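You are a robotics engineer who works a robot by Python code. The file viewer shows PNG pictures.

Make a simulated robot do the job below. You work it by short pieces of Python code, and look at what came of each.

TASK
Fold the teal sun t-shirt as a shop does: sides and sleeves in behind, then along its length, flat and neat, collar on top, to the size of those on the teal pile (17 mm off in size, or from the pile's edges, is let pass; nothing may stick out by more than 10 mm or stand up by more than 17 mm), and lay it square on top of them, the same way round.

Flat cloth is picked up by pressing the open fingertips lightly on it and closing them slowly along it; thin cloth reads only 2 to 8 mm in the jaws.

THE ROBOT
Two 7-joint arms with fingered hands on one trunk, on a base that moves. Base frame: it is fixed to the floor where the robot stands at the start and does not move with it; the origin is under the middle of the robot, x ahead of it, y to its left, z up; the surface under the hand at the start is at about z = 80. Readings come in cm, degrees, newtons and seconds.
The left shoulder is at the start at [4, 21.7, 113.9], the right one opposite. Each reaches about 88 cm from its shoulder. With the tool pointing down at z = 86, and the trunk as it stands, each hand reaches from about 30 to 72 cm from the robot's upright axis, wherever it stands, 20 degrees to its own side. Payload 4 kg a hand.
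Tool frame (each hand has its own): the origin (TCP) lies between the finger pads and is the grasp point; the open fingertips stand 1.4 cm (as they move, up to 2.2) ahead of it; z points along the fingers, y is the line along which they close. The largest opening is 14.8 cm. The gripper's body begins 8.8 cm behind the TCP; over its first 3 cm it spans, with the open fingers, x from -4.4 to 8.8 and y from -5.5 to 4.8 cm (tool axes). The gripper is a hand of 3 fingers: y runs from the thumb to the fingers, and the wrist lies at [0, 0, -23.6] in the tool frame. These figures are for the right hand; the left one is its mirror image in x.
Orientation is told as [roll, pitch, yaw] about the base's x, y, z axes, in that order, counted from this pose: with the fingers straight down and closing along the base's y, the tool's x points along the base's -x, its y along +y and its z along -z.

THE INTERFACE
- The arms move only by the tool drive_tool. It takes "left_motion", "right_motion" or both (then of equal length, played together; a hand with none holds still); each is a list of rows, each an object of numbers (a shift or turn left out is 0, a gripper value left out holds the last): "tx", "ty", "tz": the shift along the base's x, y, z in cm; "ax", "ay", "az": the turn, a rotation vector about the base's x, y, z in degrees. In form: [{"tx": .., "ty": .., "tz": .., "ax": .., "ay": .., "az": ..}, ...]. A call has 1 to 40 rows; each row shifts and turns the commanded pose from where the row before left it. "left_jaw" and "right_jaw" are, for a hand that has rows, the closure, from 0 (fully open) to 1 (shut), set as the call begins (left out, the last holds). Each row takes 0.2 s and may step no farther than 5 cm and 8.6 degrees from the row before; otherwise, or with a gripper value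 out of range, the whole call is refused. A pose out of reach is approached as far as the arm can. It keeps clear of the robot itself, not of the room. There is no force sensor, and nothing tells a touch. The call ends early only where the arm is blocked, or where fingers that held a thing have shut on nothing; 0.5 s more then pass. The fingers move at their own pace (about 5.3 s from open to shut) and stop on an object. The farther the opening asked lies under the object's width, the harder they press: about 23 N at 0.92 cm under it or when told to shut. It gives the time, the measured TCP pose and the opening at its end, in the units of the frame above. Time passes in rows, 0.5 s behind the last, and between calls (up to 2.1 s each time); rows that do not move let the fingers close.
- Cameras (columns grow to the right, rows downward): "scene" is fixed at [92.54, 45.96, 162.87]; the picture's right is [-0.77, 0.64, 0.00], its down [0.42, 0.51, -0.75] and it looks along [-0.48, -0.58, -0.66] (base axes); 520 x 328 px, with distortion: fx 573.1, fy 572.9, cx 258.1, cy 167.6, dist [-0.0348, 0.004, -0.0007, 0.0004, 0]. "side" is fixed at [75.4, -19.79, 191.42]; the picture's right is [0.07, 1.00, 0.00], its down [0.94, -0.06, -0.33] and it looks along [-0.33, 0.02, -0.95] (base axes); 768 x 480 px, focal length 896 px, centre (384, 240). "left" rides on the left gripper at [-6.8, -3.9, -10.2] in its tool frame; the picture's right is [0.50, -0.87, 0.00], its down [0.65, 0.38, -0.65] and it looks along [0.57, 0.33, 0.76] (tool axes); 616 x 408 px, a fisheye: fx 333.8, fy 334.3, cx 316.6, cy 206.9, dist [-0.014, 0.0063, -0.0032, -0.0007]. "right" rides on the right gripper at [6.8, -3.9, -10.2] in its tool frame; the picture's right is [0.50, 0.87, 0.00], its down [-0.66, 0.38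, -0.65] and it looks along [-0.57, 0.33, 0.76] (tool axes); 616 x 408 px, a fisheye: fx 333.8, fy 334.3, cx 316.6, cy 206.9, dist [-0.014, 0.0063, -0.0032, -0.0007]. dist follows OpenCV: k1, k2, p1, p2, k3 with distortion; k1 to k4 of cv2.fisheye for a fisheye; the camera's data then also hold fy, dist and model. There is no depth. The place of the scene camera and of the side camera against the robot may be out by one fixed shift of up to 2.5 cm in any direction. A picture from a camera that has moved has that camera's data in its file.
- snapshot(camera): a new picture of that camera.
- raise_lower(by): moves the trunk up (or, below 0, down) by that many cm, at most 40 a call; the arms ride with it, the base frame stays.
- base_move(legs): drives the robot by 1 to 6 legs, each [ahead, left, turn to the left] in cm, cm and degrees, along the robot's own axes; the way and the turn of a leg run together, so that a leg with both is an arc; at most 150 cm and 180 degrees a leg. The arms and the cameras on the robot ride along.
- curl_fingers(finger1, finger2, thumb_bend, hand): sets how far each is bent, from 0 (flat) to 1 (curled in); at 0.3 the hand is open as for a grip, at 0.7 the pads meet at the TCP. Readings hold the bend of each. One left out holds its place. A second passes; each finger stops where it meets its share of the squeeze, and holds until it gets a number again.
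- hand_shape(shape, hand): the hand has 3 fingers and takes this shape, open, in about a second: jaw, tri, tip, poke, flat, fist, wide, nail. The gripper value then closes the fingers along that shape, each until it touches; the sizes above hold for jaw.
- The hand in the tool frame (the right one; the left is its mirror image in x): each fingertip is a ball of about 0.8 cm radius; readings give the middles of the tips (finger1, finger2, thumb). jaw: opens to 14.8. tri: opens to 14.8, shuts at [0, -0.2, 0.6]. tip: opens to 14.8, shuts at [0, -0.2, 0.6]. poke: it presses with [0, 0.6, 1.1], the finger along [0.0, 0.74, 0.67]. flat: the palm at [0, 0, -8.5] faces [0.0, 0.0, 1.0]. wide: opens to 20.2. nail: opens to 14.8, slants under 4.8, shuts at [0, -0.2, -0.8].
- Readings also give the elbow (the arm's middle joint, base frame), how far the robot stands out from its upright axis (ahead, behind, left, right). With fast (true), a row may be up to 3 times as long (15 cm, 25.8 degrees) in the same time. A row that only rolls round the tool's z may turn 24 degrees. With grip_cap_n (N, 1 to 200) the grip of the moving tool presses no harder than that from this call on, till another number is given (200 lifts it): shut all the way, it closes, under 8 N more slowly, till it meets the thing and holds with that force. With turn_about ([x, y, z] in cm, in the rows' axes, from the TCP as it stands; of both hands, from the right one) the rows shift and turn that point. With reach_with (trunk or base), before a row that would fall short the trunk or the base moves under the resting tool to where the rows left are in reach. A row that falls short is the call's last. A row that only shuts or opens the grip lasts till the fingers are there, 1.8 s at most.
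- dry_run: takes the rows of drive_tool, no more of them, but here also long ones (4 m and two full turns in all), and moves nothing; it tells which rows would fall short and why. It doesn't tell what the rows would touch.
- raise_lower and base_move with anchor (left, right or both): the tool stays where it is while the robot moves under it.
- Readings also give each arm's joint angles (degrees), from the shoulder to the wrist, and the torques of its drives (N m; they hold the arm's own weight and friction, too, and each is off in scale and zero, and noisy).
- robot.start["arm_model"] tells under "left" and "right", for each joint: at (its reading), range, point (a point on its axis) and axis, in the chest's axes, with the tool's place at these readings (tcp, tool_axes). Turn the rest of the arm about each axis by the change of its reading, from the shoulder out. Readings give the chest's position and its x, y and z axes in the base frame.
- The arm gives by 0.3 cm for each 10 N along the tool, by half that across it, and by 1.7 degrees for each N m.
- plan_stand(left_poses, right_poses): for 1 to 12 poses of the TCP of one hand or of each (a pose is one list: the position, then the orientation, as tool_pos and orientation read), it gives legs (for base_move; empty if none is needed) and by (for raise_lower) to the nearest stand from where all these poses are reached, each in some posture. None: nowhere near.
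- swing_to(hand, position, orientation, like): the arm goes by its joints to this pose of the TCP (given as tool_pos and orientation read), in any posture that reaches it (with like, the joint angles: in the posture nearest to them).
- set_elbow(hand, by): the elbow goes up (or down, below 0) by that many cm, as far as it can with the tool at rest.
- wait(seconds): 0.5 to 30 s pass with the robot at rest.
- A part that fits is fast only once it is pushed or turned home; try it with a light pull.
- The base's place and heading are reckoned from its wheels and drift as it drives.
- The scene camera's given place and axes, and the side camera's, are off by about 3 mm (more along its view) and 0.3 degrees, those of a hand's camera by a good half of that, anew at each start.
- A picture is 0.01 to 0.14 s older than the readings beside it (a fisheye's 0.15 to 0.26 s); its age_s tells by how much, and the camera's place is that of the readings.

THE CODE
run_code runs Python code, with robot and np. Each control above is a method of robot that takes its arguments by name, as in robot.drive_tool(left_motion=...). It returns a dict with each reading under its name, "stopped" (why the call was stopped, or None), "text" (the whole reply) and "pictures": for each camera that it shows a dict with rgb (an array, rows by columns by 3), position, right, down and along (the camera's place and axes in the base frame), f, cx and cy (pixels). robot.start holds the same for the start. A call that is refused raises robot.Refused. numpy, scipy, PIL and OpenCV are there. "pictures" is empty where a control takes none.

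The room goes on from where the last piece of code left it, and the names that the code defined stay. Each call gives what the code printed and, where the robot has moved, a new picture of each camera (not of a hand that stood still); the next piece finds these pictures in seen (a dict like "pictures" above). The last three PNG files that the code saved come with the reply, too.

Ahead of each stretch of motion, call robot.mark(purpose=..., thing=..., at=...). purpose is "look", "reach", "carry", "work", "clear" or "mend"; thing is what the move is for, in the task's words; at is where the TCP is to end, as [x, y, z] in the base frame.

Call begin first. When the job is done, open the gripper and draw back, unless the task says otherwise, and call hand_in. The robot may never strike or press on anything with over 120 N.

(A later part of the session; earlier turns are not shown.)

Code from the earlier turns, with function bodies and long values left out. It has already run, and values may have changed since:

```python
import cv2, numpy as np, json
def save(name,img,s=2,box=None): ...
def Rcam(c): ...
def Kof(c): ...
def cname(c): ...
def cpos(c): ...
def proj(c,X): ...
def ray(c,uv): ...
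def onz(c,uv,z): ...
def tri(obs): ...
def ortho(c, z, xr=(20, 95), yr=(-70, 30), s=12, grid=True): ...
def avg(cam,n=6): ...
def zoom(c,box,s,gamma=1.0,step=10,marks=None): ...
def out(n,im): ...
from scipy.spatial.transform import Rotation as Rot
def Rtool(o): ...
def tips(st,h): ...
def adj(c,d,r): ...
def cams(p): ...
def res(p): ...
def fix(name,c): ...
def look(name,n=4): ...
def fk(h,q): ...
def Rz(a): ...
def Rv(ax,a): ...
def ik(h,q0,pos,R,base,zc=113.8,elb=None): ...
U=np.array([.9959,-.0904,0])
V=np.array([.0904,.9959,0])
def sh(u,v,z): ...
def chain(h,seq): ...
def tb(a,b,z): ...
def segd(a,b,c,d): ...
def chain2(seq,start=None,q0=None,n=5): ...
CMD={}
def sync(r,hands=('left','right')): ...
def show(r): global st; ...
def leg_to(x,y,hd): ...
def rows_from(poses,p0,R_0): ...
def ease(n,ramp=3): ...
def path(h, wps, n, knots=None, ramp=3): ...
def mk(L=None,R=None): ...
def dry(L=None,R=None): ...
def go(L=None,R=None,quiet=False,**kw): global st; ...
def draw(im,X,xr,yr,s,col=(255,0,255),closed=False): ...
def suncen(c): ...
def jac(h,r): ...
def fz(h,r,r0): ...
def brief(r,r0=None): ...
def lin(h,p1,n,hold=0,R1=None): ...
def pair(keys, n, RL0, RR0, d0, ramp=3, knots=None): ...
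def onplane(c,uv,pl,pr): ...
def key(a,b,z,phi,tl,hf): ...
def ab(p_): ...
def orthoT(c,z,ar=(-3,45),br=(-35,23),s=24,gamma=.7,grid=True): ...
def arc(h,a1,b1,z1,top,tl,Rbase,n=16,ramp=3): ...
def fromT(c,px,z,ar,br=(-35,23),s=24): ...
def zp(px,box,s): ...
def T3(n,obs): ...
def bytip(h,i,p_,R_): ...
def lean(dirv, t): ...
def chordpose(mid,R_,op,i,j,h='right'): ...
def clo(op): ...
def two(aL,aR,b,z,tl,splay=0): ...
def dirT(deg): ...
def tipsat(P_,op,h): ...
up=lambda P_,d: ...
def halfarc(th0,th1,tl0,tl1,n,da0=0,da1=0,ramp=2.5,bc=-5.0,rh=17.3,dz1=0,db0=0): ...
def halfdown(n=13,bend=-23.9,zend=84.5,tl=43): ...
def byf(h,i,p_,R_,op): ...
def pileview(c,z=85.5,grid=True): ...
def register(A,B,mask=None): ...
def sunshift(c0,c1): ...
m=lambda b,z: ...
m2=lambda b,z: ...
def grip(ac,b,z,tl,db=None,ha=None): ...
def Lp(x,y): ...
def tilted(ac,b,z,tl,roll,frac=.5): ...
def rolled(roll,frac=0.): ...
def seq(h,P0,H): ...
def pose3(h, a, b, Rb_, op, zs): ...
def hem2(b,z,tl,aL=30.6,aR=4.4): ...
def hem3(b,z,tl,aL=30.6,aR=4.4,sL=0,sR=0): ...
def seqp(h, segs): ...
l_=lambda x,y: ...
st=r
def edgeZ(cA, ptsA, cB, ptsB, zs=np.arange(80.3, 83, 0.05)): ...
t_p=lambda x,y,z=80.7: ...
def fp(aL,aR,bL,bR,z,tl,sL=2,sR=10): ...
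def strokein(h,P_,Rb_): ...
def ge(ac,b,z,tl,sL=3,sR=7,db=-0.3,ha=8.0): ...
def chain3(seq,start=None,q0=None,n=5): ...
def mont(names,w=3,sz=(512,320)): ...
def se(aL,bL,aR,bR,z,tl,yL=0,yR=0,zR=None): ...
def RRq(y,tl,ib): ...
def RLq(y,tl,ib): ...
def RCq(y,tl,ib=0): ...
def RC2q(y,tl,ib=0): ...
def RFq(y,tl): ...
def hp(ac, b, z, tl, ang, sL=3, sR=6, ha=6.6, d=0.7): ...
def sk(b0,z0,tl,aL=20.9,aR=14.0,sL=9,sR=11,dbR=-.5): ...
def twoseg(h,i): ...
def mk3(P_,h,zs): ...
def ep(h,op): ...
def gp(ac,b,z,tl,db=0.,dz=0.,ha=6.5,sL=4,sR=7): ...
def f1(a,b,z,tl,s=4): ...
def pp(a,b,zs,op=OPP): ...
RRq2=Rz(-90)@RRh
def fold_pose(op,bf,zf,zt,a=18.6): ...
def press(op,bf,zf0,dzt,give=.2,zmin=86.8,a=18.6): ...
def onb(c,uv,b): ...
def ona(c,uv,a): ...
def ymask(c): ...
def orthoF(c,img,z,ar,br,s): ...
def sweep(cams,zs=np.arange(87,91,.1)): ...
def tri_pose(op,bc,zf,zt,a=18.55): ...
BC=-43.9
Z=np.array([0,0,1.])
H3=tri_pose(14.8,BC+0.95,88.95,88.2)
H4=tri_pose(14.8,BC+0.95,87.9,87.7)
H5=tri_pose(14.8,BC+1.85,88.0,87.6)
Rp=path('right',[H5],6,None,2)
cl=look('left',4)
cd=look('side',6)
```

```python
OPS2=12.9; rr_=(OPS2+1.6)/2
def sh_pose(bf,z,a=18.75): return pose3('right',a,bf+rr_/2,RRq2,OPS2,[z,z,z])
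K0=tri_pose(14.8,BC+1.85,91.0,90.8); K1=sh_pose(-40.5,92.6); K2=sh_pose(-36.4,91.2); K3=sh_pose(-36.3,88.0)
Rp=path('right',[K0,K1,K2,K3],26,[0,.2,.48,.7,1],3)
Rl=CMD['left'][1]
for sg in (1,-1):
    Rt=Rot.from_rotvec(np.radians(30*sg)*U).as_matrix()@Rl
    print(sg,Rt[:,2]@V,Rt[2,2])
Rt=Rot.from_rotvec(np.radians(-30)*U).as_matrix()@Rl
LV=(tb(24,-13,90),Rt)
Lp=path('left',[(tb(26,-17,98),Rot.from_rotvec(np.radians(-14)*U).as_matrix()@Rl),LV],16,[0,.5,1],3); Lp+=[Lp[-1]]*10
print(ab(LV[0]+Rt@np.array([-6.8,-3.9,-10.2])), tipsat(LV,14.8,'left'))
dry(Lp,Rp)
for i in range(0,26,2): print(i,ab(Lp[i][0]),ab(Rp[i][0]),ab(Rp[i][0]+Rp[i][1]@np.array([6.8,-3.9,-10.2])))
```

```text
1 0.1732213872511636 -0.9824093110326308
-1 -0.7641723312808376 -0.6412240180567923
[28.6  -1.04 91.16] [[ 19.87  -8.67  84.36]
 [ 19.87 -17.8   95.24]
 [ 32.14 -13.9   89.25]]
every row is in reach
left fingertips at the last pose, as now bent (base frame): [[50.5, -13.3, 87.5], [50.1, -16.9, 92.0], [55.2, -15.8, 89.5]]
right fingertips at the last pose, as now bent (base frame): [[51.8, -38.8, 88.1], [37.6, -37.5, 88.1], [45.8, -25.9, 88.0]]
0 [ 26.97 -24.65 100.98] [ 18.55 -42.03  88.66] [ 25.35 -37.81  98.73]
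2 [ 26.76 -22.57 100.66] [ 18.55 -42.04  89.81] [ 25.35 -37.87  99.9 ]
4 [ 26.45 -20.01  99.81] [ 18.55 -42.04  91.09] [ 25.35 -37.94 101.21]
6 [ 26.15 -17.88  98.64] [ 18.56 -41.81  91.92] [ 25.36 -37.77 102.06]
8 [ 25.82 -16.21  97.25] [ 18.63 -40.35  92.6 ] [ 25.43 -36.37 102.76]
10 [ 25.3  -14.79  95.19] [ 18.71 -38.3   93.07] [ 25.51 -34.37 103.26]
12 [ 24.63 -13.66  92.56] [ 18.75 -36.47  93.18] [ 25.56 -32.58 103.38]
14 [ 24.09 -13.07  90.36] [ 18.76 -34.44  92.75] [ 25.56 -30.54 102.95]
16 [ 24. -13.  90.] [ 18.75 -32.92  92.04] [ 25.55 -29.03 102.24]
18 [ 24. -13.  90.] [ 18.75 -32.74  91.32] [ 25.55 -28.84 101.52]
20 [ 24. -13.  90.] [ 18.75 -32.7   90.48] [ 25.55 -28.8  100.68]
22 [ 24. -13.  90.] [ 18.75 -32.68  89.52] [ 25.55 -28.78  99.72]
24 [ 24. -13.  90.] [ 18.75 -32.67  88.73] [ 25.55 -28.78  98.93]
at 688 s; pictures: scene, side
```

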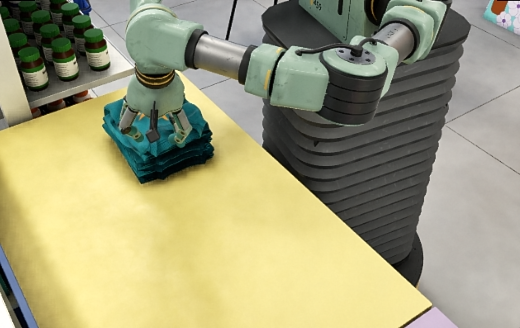

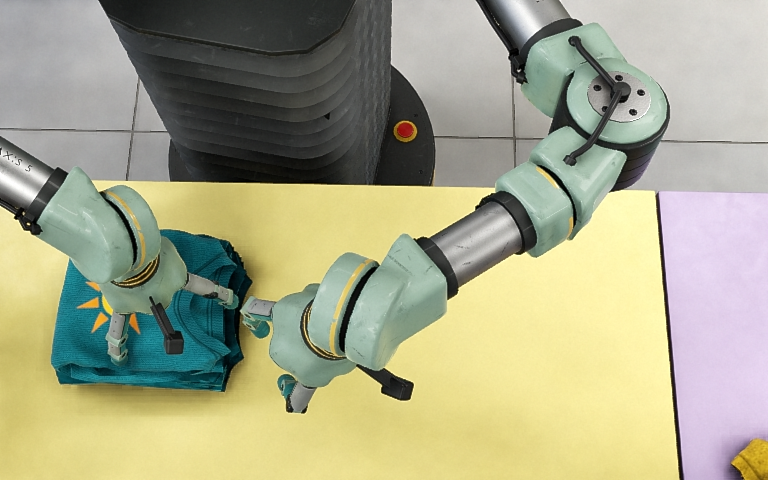

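```python
robot.mark(purpose='reach',thing='teal sun t-shirt',at=list(map(float,K3[0])))
r=go(Lp[:5],Rp[:5],quiet=True,left_jaw=clo(11))
r=go(Lp[5:],Rp[5:],right_jaw=clo(OPS2))
print([ab(p) for p in tips(st,'right')])
cl=look('left',4); cr=look('right',4); cd=look('side',6)
out('a.png',zoom(cl,(0,0,616,408),2,.7,50)); out('b.png',orthoT(cd,88.5,(5,32),(-59,-28),36))
```

```text
t 694.5 stopped None base [-4.01, -30.22, -15.1] chest z 114.33
  left [52.03, -14.89, 89.96] [4.0, 49.8, 84.8] cmd [ 52.08 -15.12  90.  ] open 10.79 bend [0.4, 0.4, 0.42]
    q [71.1, 65.5, -79.0, 86.2, -70.6, 78.4, -7.6] tq [7.37, 4.24, 11.37, 0.71, 0.79, 0.13, -0.19] elb [30.6, 16.3, 109.2]
    tips [[-5.46, 3.21, 0.59], [5.45, 3.22, 0.6], [0.0, -6.2, 0.72]] z [85.55 93.88 89.22]
  right [45.07, -33.97, 88.73] [0.0, 0.0, 174.9] cmd [ 45.07 -34.24  88.6 ] open 12.82 bend [0.35, 0.35, 0.35]
    q [105.8, -4.9, -117.1, 80.8, -90.1, 77.5, -44.8] tq [16.04, 1.57, 4.76, -1.32, 0.18, 0.01, -0.27] elb [30.0, -55.5, 123.0]
    tips [[6.36, 3.58, 0.6], [-6.38, 3.65, 0.53], [-0.06, -7.26, 0.47]] z [88.13 88.2  88.26]
[array([ 25.09, -35.98,  88.13]), array([ 12.35, -36.07,  88.2 ]), array([ 18.66, -25.15,  88.26])]
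at 694 s; pictures: scene, right, left, side, a.png, b.png
```

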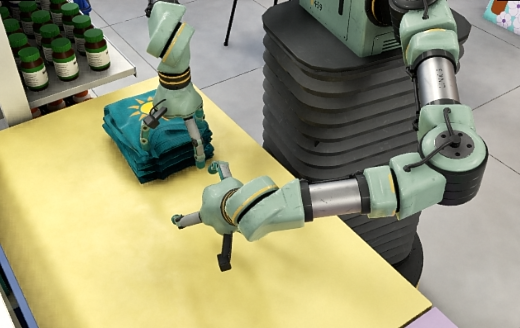

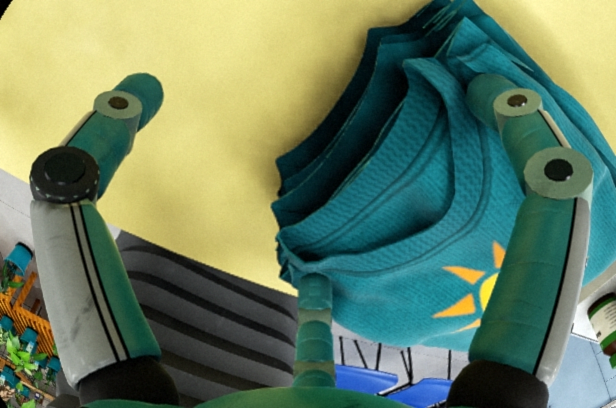

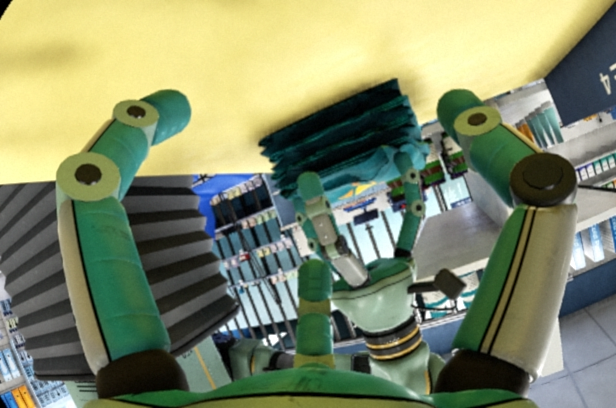

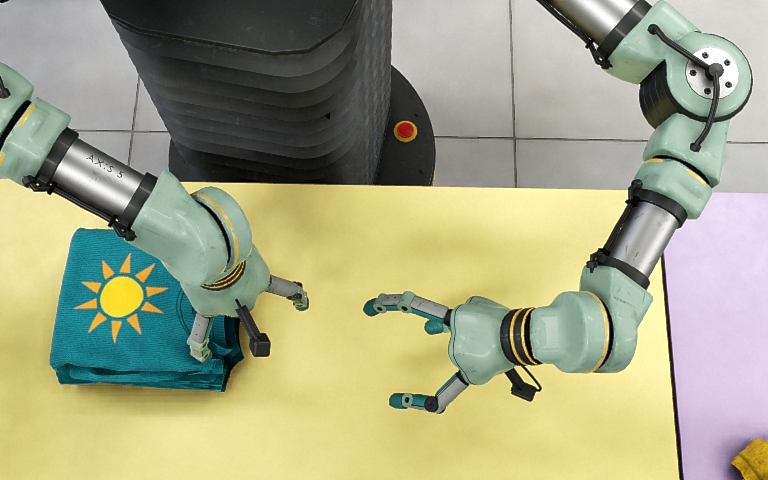

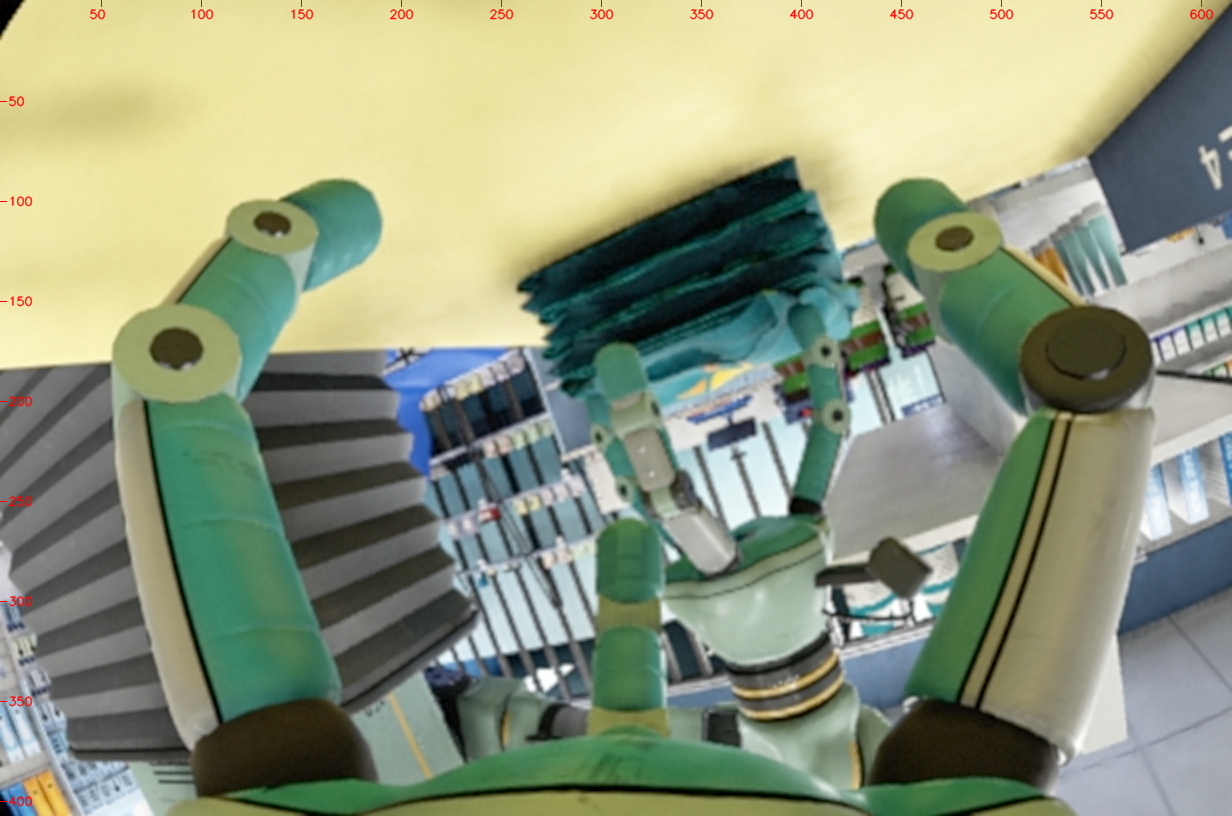

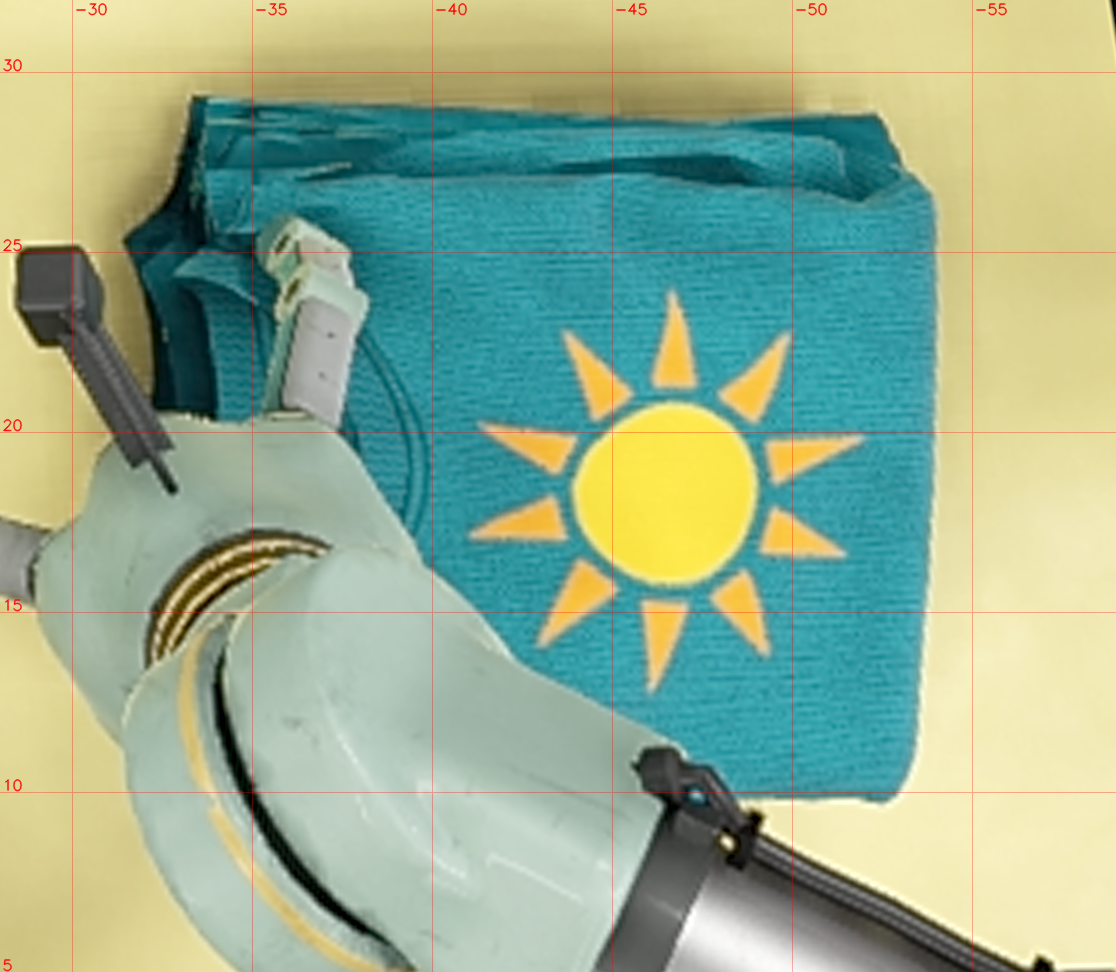

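```python
def orthoV(c,b,ar=(4,33),zr=(79,94),s=36,gamma=.6):
    as_=ar[1]-(np.arange(int((ar[1]-ar[0])*s))+.5)/s; zs_=zr[1]-(np.arange(int((zr[1]-zr[0])*s))+.5)/s
    ZZ,AA=np.meshgrid(zs_,as_,indexing='ij'); X=tb(0,b,0)+AA[...,None]*U+ZZ[...,None]*Z
    uv=proj(c,X).astype(np.float32); im=cv2.remap(c['rgb'],uv[...,0],uv[...,1],cv2.INTER_CUBIC); im=(255*(im/255.)**gamma).astype(np.uint8); g=im.copy()
    for z in range(zr[0]+1,zr[1]):
        y=int((zr[1]-z)*s); cv2.line(g,(0,y),(im.shape[1],y),(255,0,0),1)
    for a in range(5,ar[1],5):
        x=int((ar[1]-a)*s); cv2.line(g,(x,0),(x,im.shape[0]),(255,0,0),1)
    im=cv2.addWeighted(im,.7,g,.3,0)
    for z in range(zr[0]+1,zr[1]): cv2.putText(im,str(z),(2,int((zr[1]-z)*s)-2),0,.45,(255,0,0),1,cv2.LINE_AA)
    for a in range(5,ar[1],5): cv2.putText(im,str(a),(int((ar[1]-a)*s)+2,14),0,.5,(255,0,0),1,cv2.LINE_AA)
    return im
cr_p=cr
K4=sh_pose(-35.4,87.85)
Rp=path('right',[K4],6,None,2)
robot.mark(purpose='work',thing='teal sun t-shirt',at=list(map(float,K4[0])))
r=go(R=Rp)
print([ab(p) for p in tips(st,'right')])
cl=look('left',6); cr=look('right',4); cd=look('side',6)
out('a.png',np.vstack([orthoV(cl,-45),orthoV(cl,-34)])); out('b.png',orthoT(cd,88.5,(5,32),(-59,-28),36))
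out('c.png',np.hstack([orthoT(cr_p,87.6,(7,31),(-43,-29),36),orthoT(cr,87.6,(7,31),(-43,-29),36)]))
```

```text
t 696.2 stopped None base [-4.01, -30.22, -15.1] chest z 114.33
  left [52.03, -14.89, 89.96] [4.0, 49.8, 84.8] cmd [ 52.08 -15.12  90.  ] open 10.79 bend [0.4, 0.4, 0.42]
    q [71.1, 65.5, -79.0, 86.2, -70.6, 78.4, -7.6] tq [7.34, 4.95, 11.18, 0.77, 0.79, 0.14, -0.2] elb [30.6, 16.3, 109.2]
    tips [[-5.46, 3.21, 0.59], [5.45, 3.22, 0.6], [0.0, -6.2, 0.72]] z [85.55 93.88 89.22]
  right [45.18, -33.08, 88.56] [0.0, -0.1, 174.9] cmd [ 45.15 -33.34  88.45] open 13.01 bend [0.35, 0.35, 0.35]
    q [105.4, -6.2, -117.0, 79.3, -89.9, 77.9, -44.9] tq [15.97, 2.55, 5.07, -1.52, 0.05, -0.34, -0.3] elb [30.1, -54.7, 122.7]
    tips [[6.29, 3.71, 0.59], [-6.28, 3.67, 0.57], [-0.06, -7.26, 0.47]] z [87.96 88.   88.09]
[array([ 25.05, -35.21,  87.96]), array([ 12.48, -35.19,  88.  ]), array([ 18.68, -24.25,  88.09])]
at 696 s; pictures: scene, right, side, a.png, b.png, c.png
```

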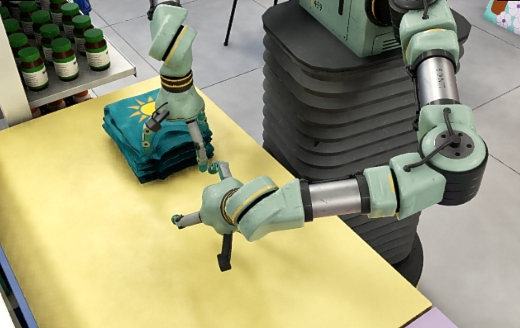

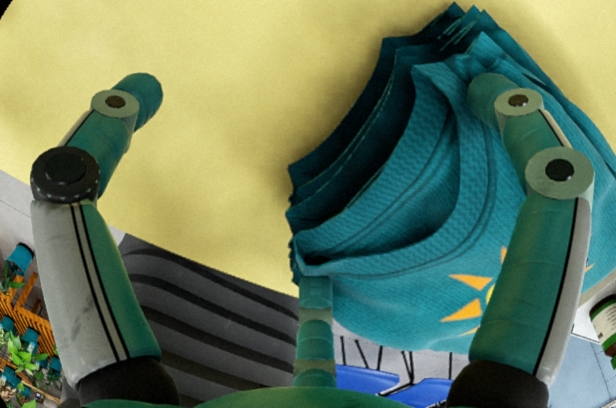

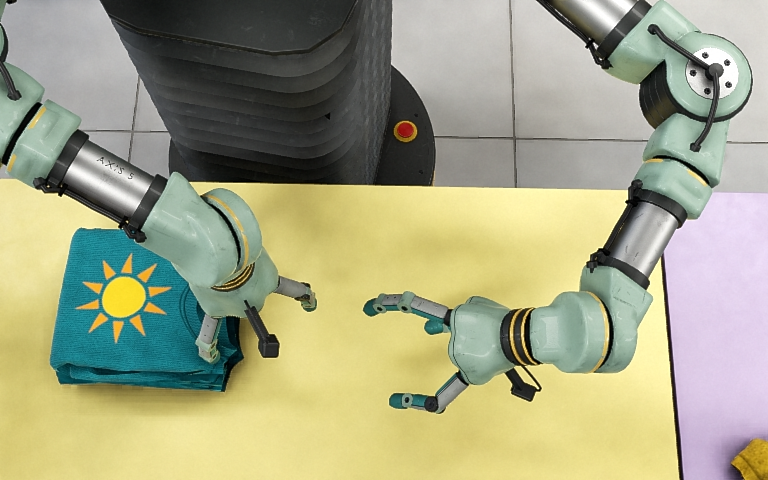

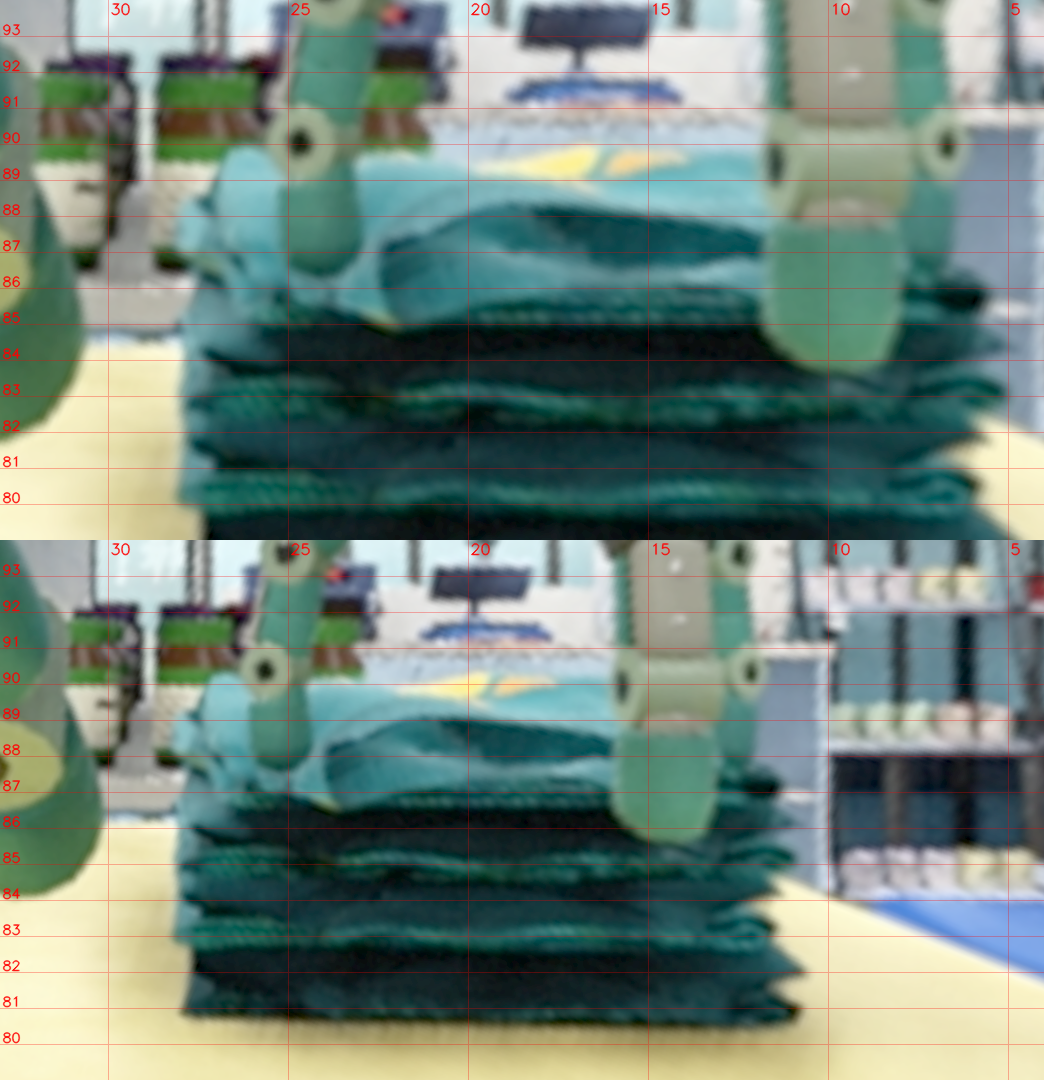

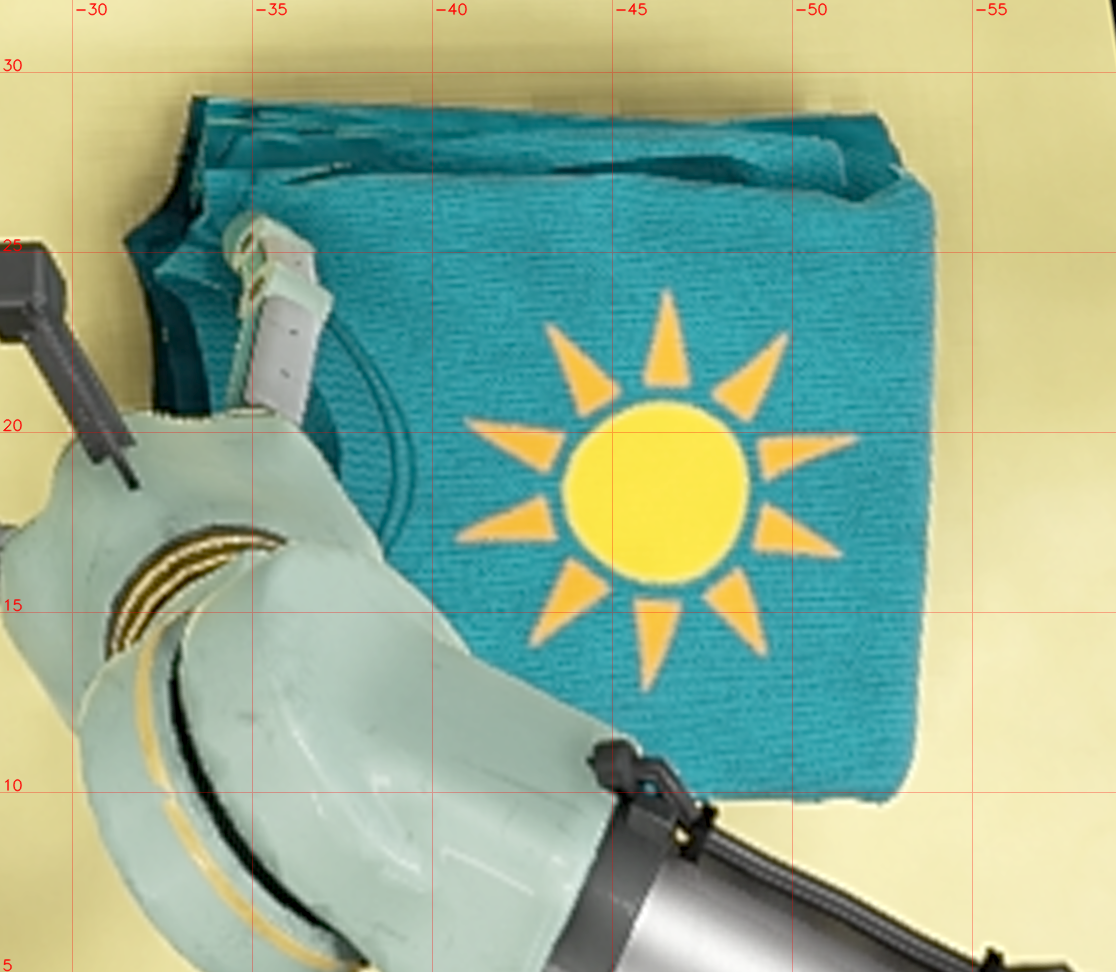

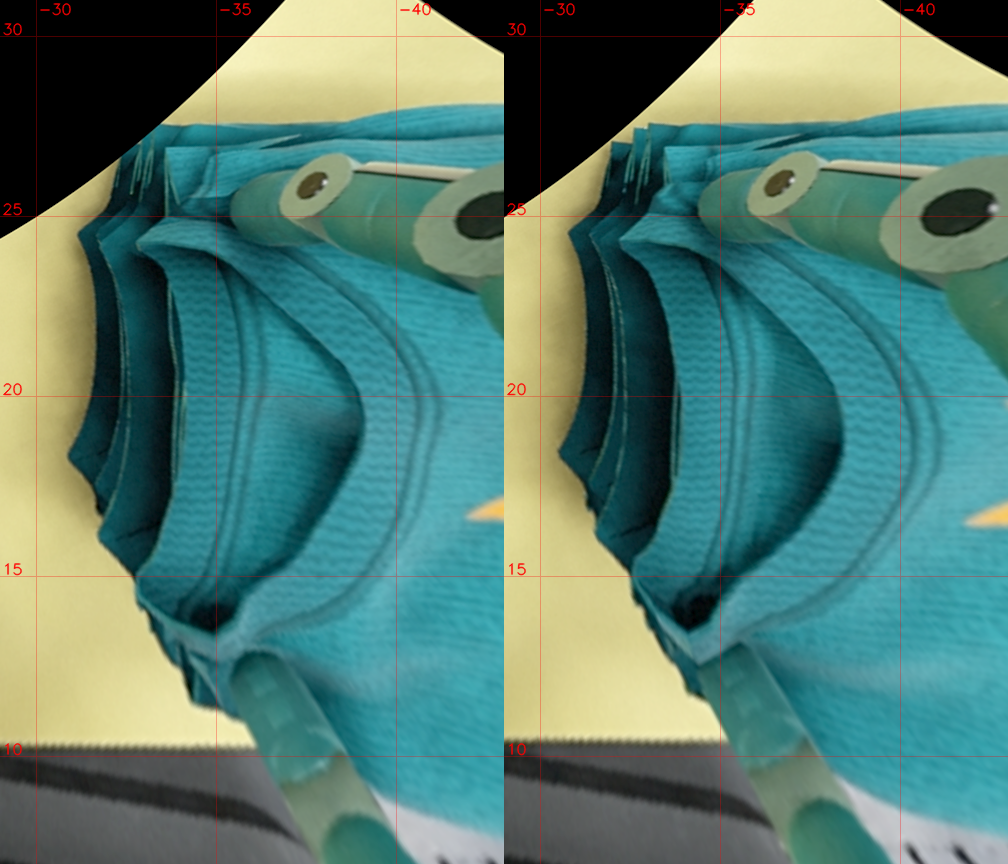

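```python
K5=sh_pose(-35.4,91.0); K6=sh_pose(-47.0,94.0,18.6)
Rp=path('right',[K5,sh_pose(-38,93.3),K6],14,[0,.3,.52,1],3)
robot.mark(purpose='reach',thing='teal sun t-shirt',at=list(map(float,K6[0])))
r=go(R=Rp)
cl=look('left',8); cr=look('right',4); cd=look('side',6); cs=look('scene',6)
out('a.png',np.vstack([orthoV(cl,-45),orthoV(cl,-34)])); out('b.png',orthoT(cd,88.5,(5,32),(-59,-28),36))
out('c.png',zoom(cs,(90,80,230,195),8,.7))
```

```text
t 699.9 stopped None base [-4.01, -30.22, -15.1] chest z 114.4
  left [52.03, -14.86, 89.99] [4.0, 49.8, 84.9] cmd [ 52.08 -15.12  90.  ] open 10.79 bend [0.4, 0.4, 0.42]
    q [71.0, 65.5, -79.0, 86.1, -70.5, 78.4, -7.7] tq [7.48, 4.69, 11.22, 0.92, 0.8, 0.12, -0.19] elb [30.6, 16.3, 109.2]
    tips [[-5.46, 3.21, 0.59], [5.45, 3.22, 0.6], [0.0, -6.2, 0.72]] z [85.58 93.91 89.25]
  right [43.99, -44.64, 94.66] [0.0, -0.1, 174.9] cmd [ 43.95 -44.88  94.6 ] open 12.87 bend [0.35, 0.35, 0.35]
    q [114.0, 10.2, -118.6, 91.3, -87.6, 79.6, -52.8] tq [16.6, 0.98, 5.42, -2.06, 0.12, -0.02, -0.3] elb [26.2, -64.5, 128.0]
    tips [[6.25, 3.56, 0.61], [-6.3, 3.63, 0.59], [-0.06, -7.26, 0.47]] z [94.04 94.08 94.19]
at 700 s; pictures: scene, right, side, a.png, b.png, c.png
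```

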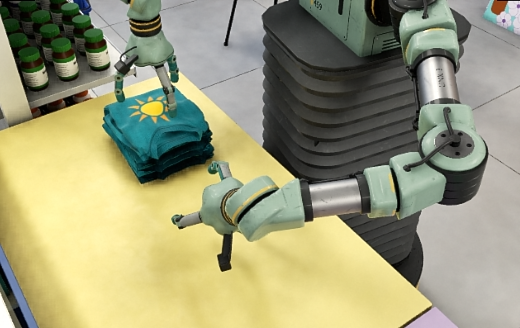

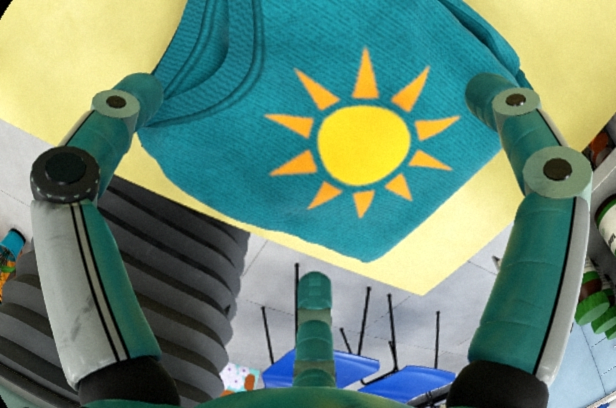

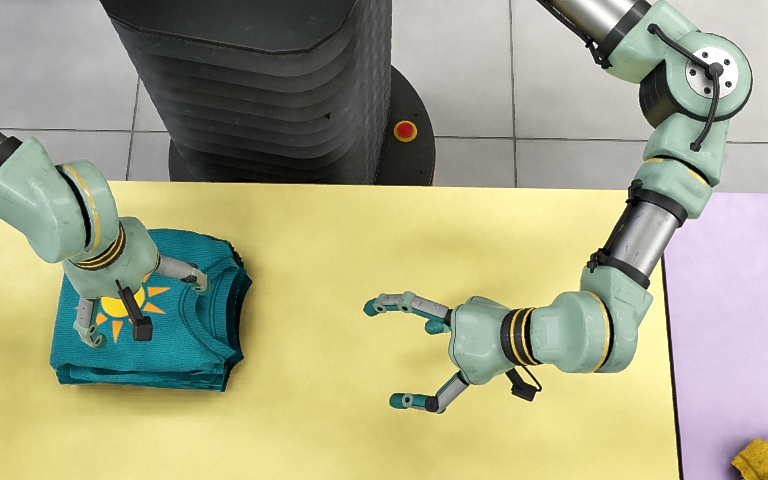

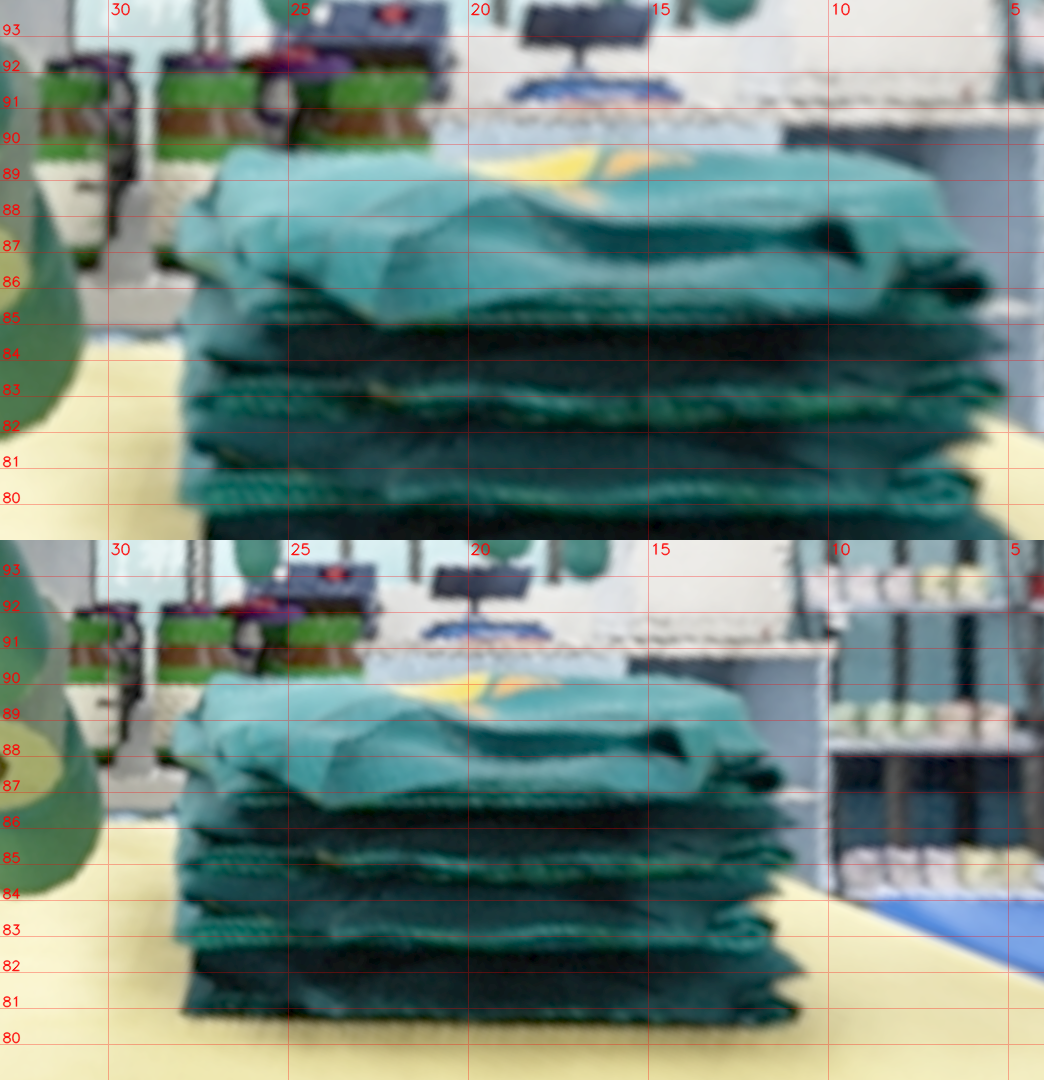

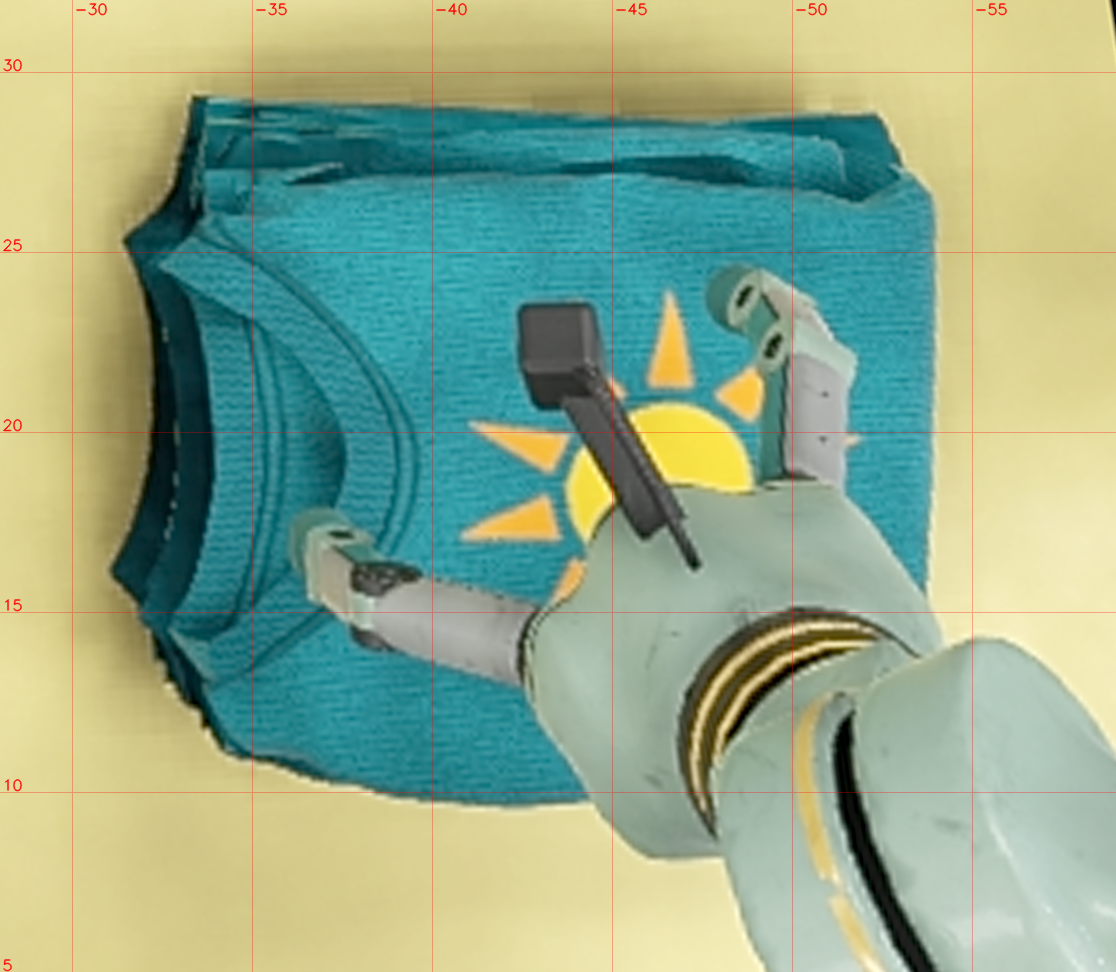

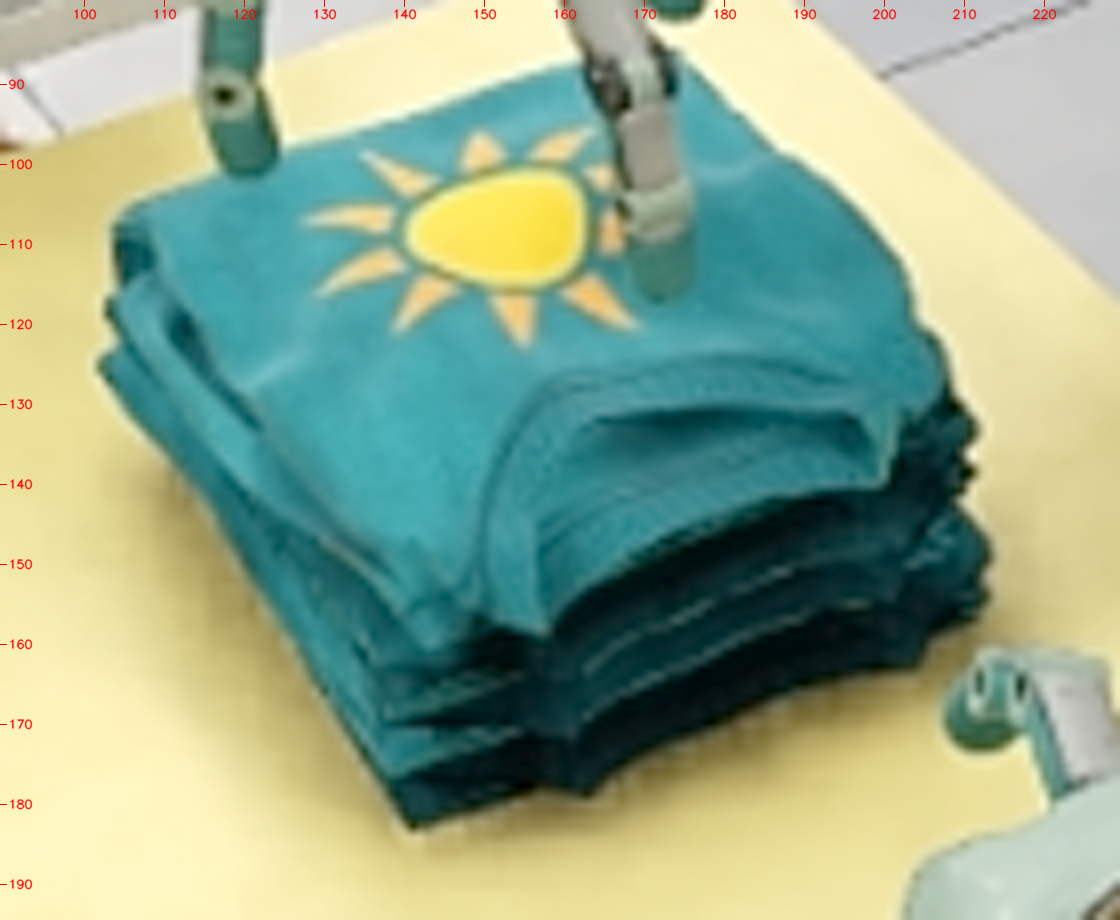

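```python
def hmap(cams):
    zs=np.arange(87,91,.1); ms=[ymask(c) for c in cams]; C=[]
    for z in zs:
        o=[orthoF(c,m,z,(12,25.5),(-53,-39.5),10) for c,m in zip(cams,ms)]
        I=np.array([x[0] for x in o]); C.append(cv2.GaussianBlur(I.var(0),(0,0),5))
    C=np.array(C); Zm=zs[C.argmin(0)]; Qm=C.max(0)-C.min(0); Am,Bm=o[0][1],o[0][2]
    print('b   ',' '.join('%5.0f'%x for x in Bm[0,5::10]))
    for i in range(5,Zm.shape[0],8): print('%.1f'%Am[i,0],' '.join(('%5.1f'%Zm[i,j] if Qm[i,j]>.03 else '    .') for j in range(5,Zm.shape[1],10)))
hmap([cs,cr])
out('a.png',orthoT(cr,89.3,(5,32),(-59,-28),36)); out('b.png',orthoT(cs,89.3,(5,32),(-59,-28),36))
```

```text
b      -40   -41   -42   -43   -44   -45   -46   -47   -48   -49   -50   -51   -52
24.9     .     .     .     .     .     .     .     .     .     .     .  87.0  87.0
24.1     .     .     .     .  87.0     .  87.0     .     .     .     .  87.0  87.0
23.4     .     .  87.0  87.0  89.4  89.0  87.0  89.3  89.2     .     .     .  88.2
22.6     .     .  87.0  87.0  89.3  89.1  87.0  89.3  89.2  90.9  90.3  89.4  88.7
21.8     .     .  87.0  87.0  89.3  89.2  89.2  89.3  89.3  90.9  90.0  89.3  88.8
20.9  87.0  87.0  87.0  87.0  89.2  90.9  89.5  89.2  89.2  89.5  89.4  88.9  88.9
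20.1  87.0  87.0  88.8  88.6  90.9  90.7  89.6  89.1  88.8  89.4  89.2  89.7  89.0
19.4  88.7  88.7  88.6  88.4  90.9  90.5  89.5  88.9  87.9  89.4  90.2  89.6  89.0
18.6  87.2  88.4  88.5  88.4  88.7  89.7  89.2  88.4  87.4  87.0  89.3  89.3  88.8
17.8  87.0  87.0  88.5  88.6  88.6  88.6  88.8  88.0  87.1  87.0  88.9  88.7  88.6
16.9     .  90.1  89.5  88.9  88.6  88.6  88.8  87.9  87.0  90.9  90.3  89.6  88.7
16.1     .  88.5  89.0  87.7  89.2  89.2  88.9  87.7  87.0  90.8  90.0  89.3  88.7
15.3     .     .  87.6  87.0  89.5  89.6  89.7  89.6  89.5  90.8  89.7  89.1  88.6
14.6     .     .     .  87.0  89.2  89.4     .  90.9  90.9  90.5  89.6  89.0  88.5
13.8     .     .     .  89.3  88.7     .     .     .  89.3  89.4  89.1  88.7  88.2
12.9     .     .     .  89.1  88.3     .     .     .     .     .     .  88.1  87.7
12.2     .     .     .     .     .  87.0  90.5  90.3     .  90.9     .     .     .
at 700 s; pictures: a.png, b.png
```

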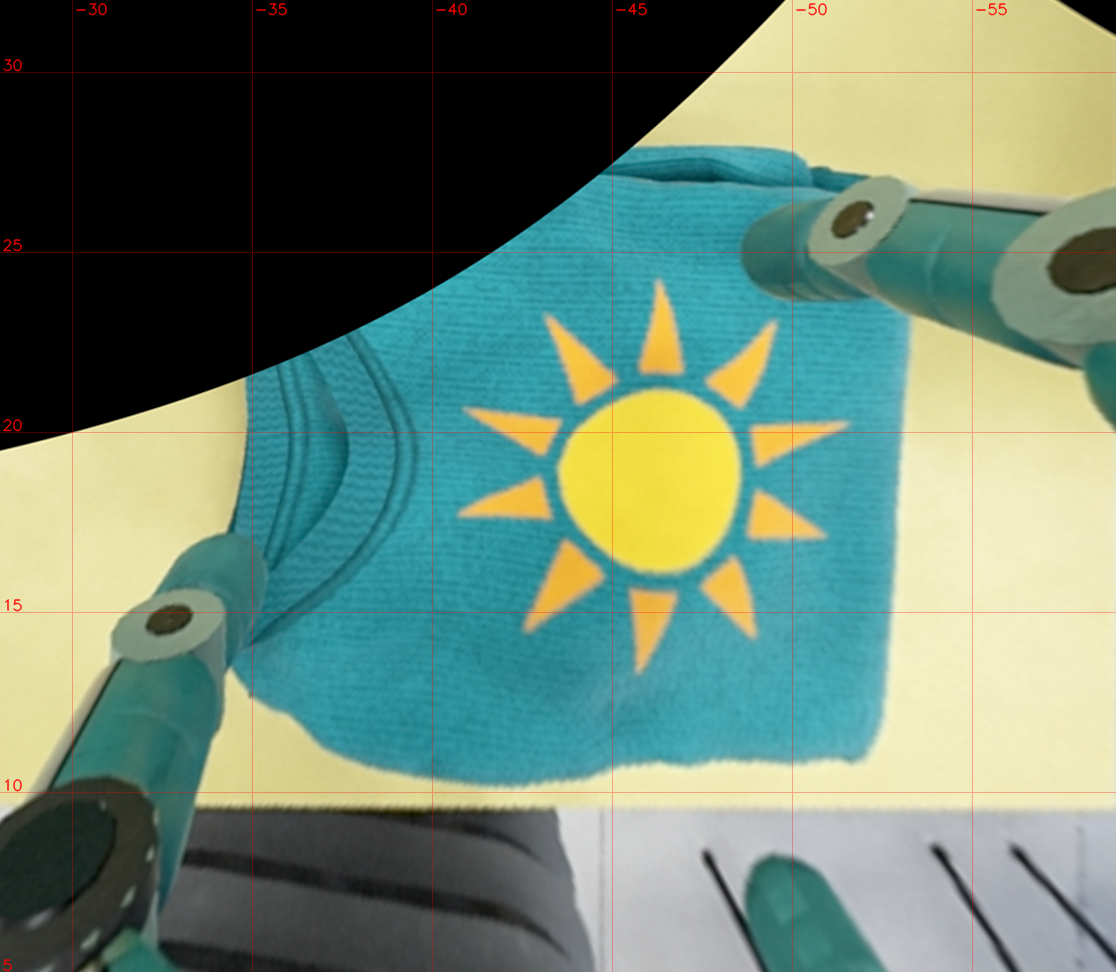

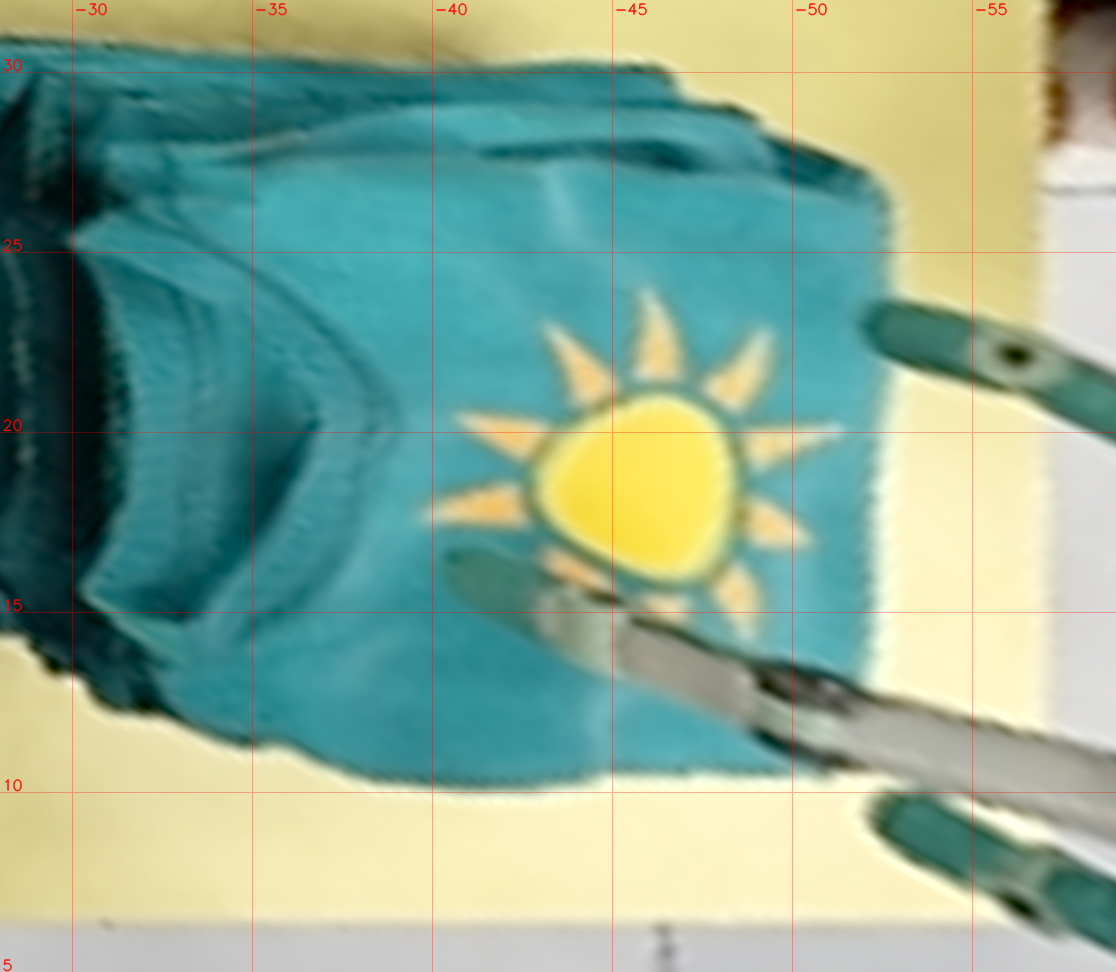

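```python
def pat_pose(op,bf,zf,zt,a=18.6): return pose3('right',a,bf+(op+1.6)/4,RRq2,op,[zf,zf,zt])
def pat(op,bf,zf,zt,a=18.6,hold=3,lift=92.4,n=10):
    top=pat_pose(op,bf,lift,lift+zt-zf,a); dn=pat_pose(op,bf,zf,zt,a)
    ps=seqp('right',[([top,dn],n+6,[0,.5,1],3)]); ps+=[ps[-1]]*hold
    robot.mark(purpose='work',thing='teal sun t-shirt',at=list(map(float,dn[0])))
    go(R=ps,right_jaw=clo(op),quiet=True); print('pressed',[ab(p) for p in tips(st,'right')],st['right_tool_pos'][2]-dn[0][2])
    return top
def unpat(top):
    go(R=path('right',[top],6,None,2),quiet=True)
top=pat(14.3,-41.2,87.75,87.75)
cl_p=look('left',4)
unpat(top)
cl0_=cl; cl=look('left',8); cr=look('right',4); cd=look('side',6); cs=look('scene',6)
out('a.png',np.vstack([orthoV(c,-45,zr=(84,93)) for c in (cl0_,cl_p,cl)])); out('b.png',orthoT(cd,88.5,(5,32),(-59,-28),36))
out('c.png',zoom(cs,(90,80,230,195),8,.7))
```

```text
pressed [array([ 25.59, -41.04,  87.89]), array([ 11.78, -41.01,  87.97]), array([ 18.62, -29.14,  87.88])] 0.1700000000000017
at 705 s; pictures: scene, right, side, a.png, b.png, c.png
```

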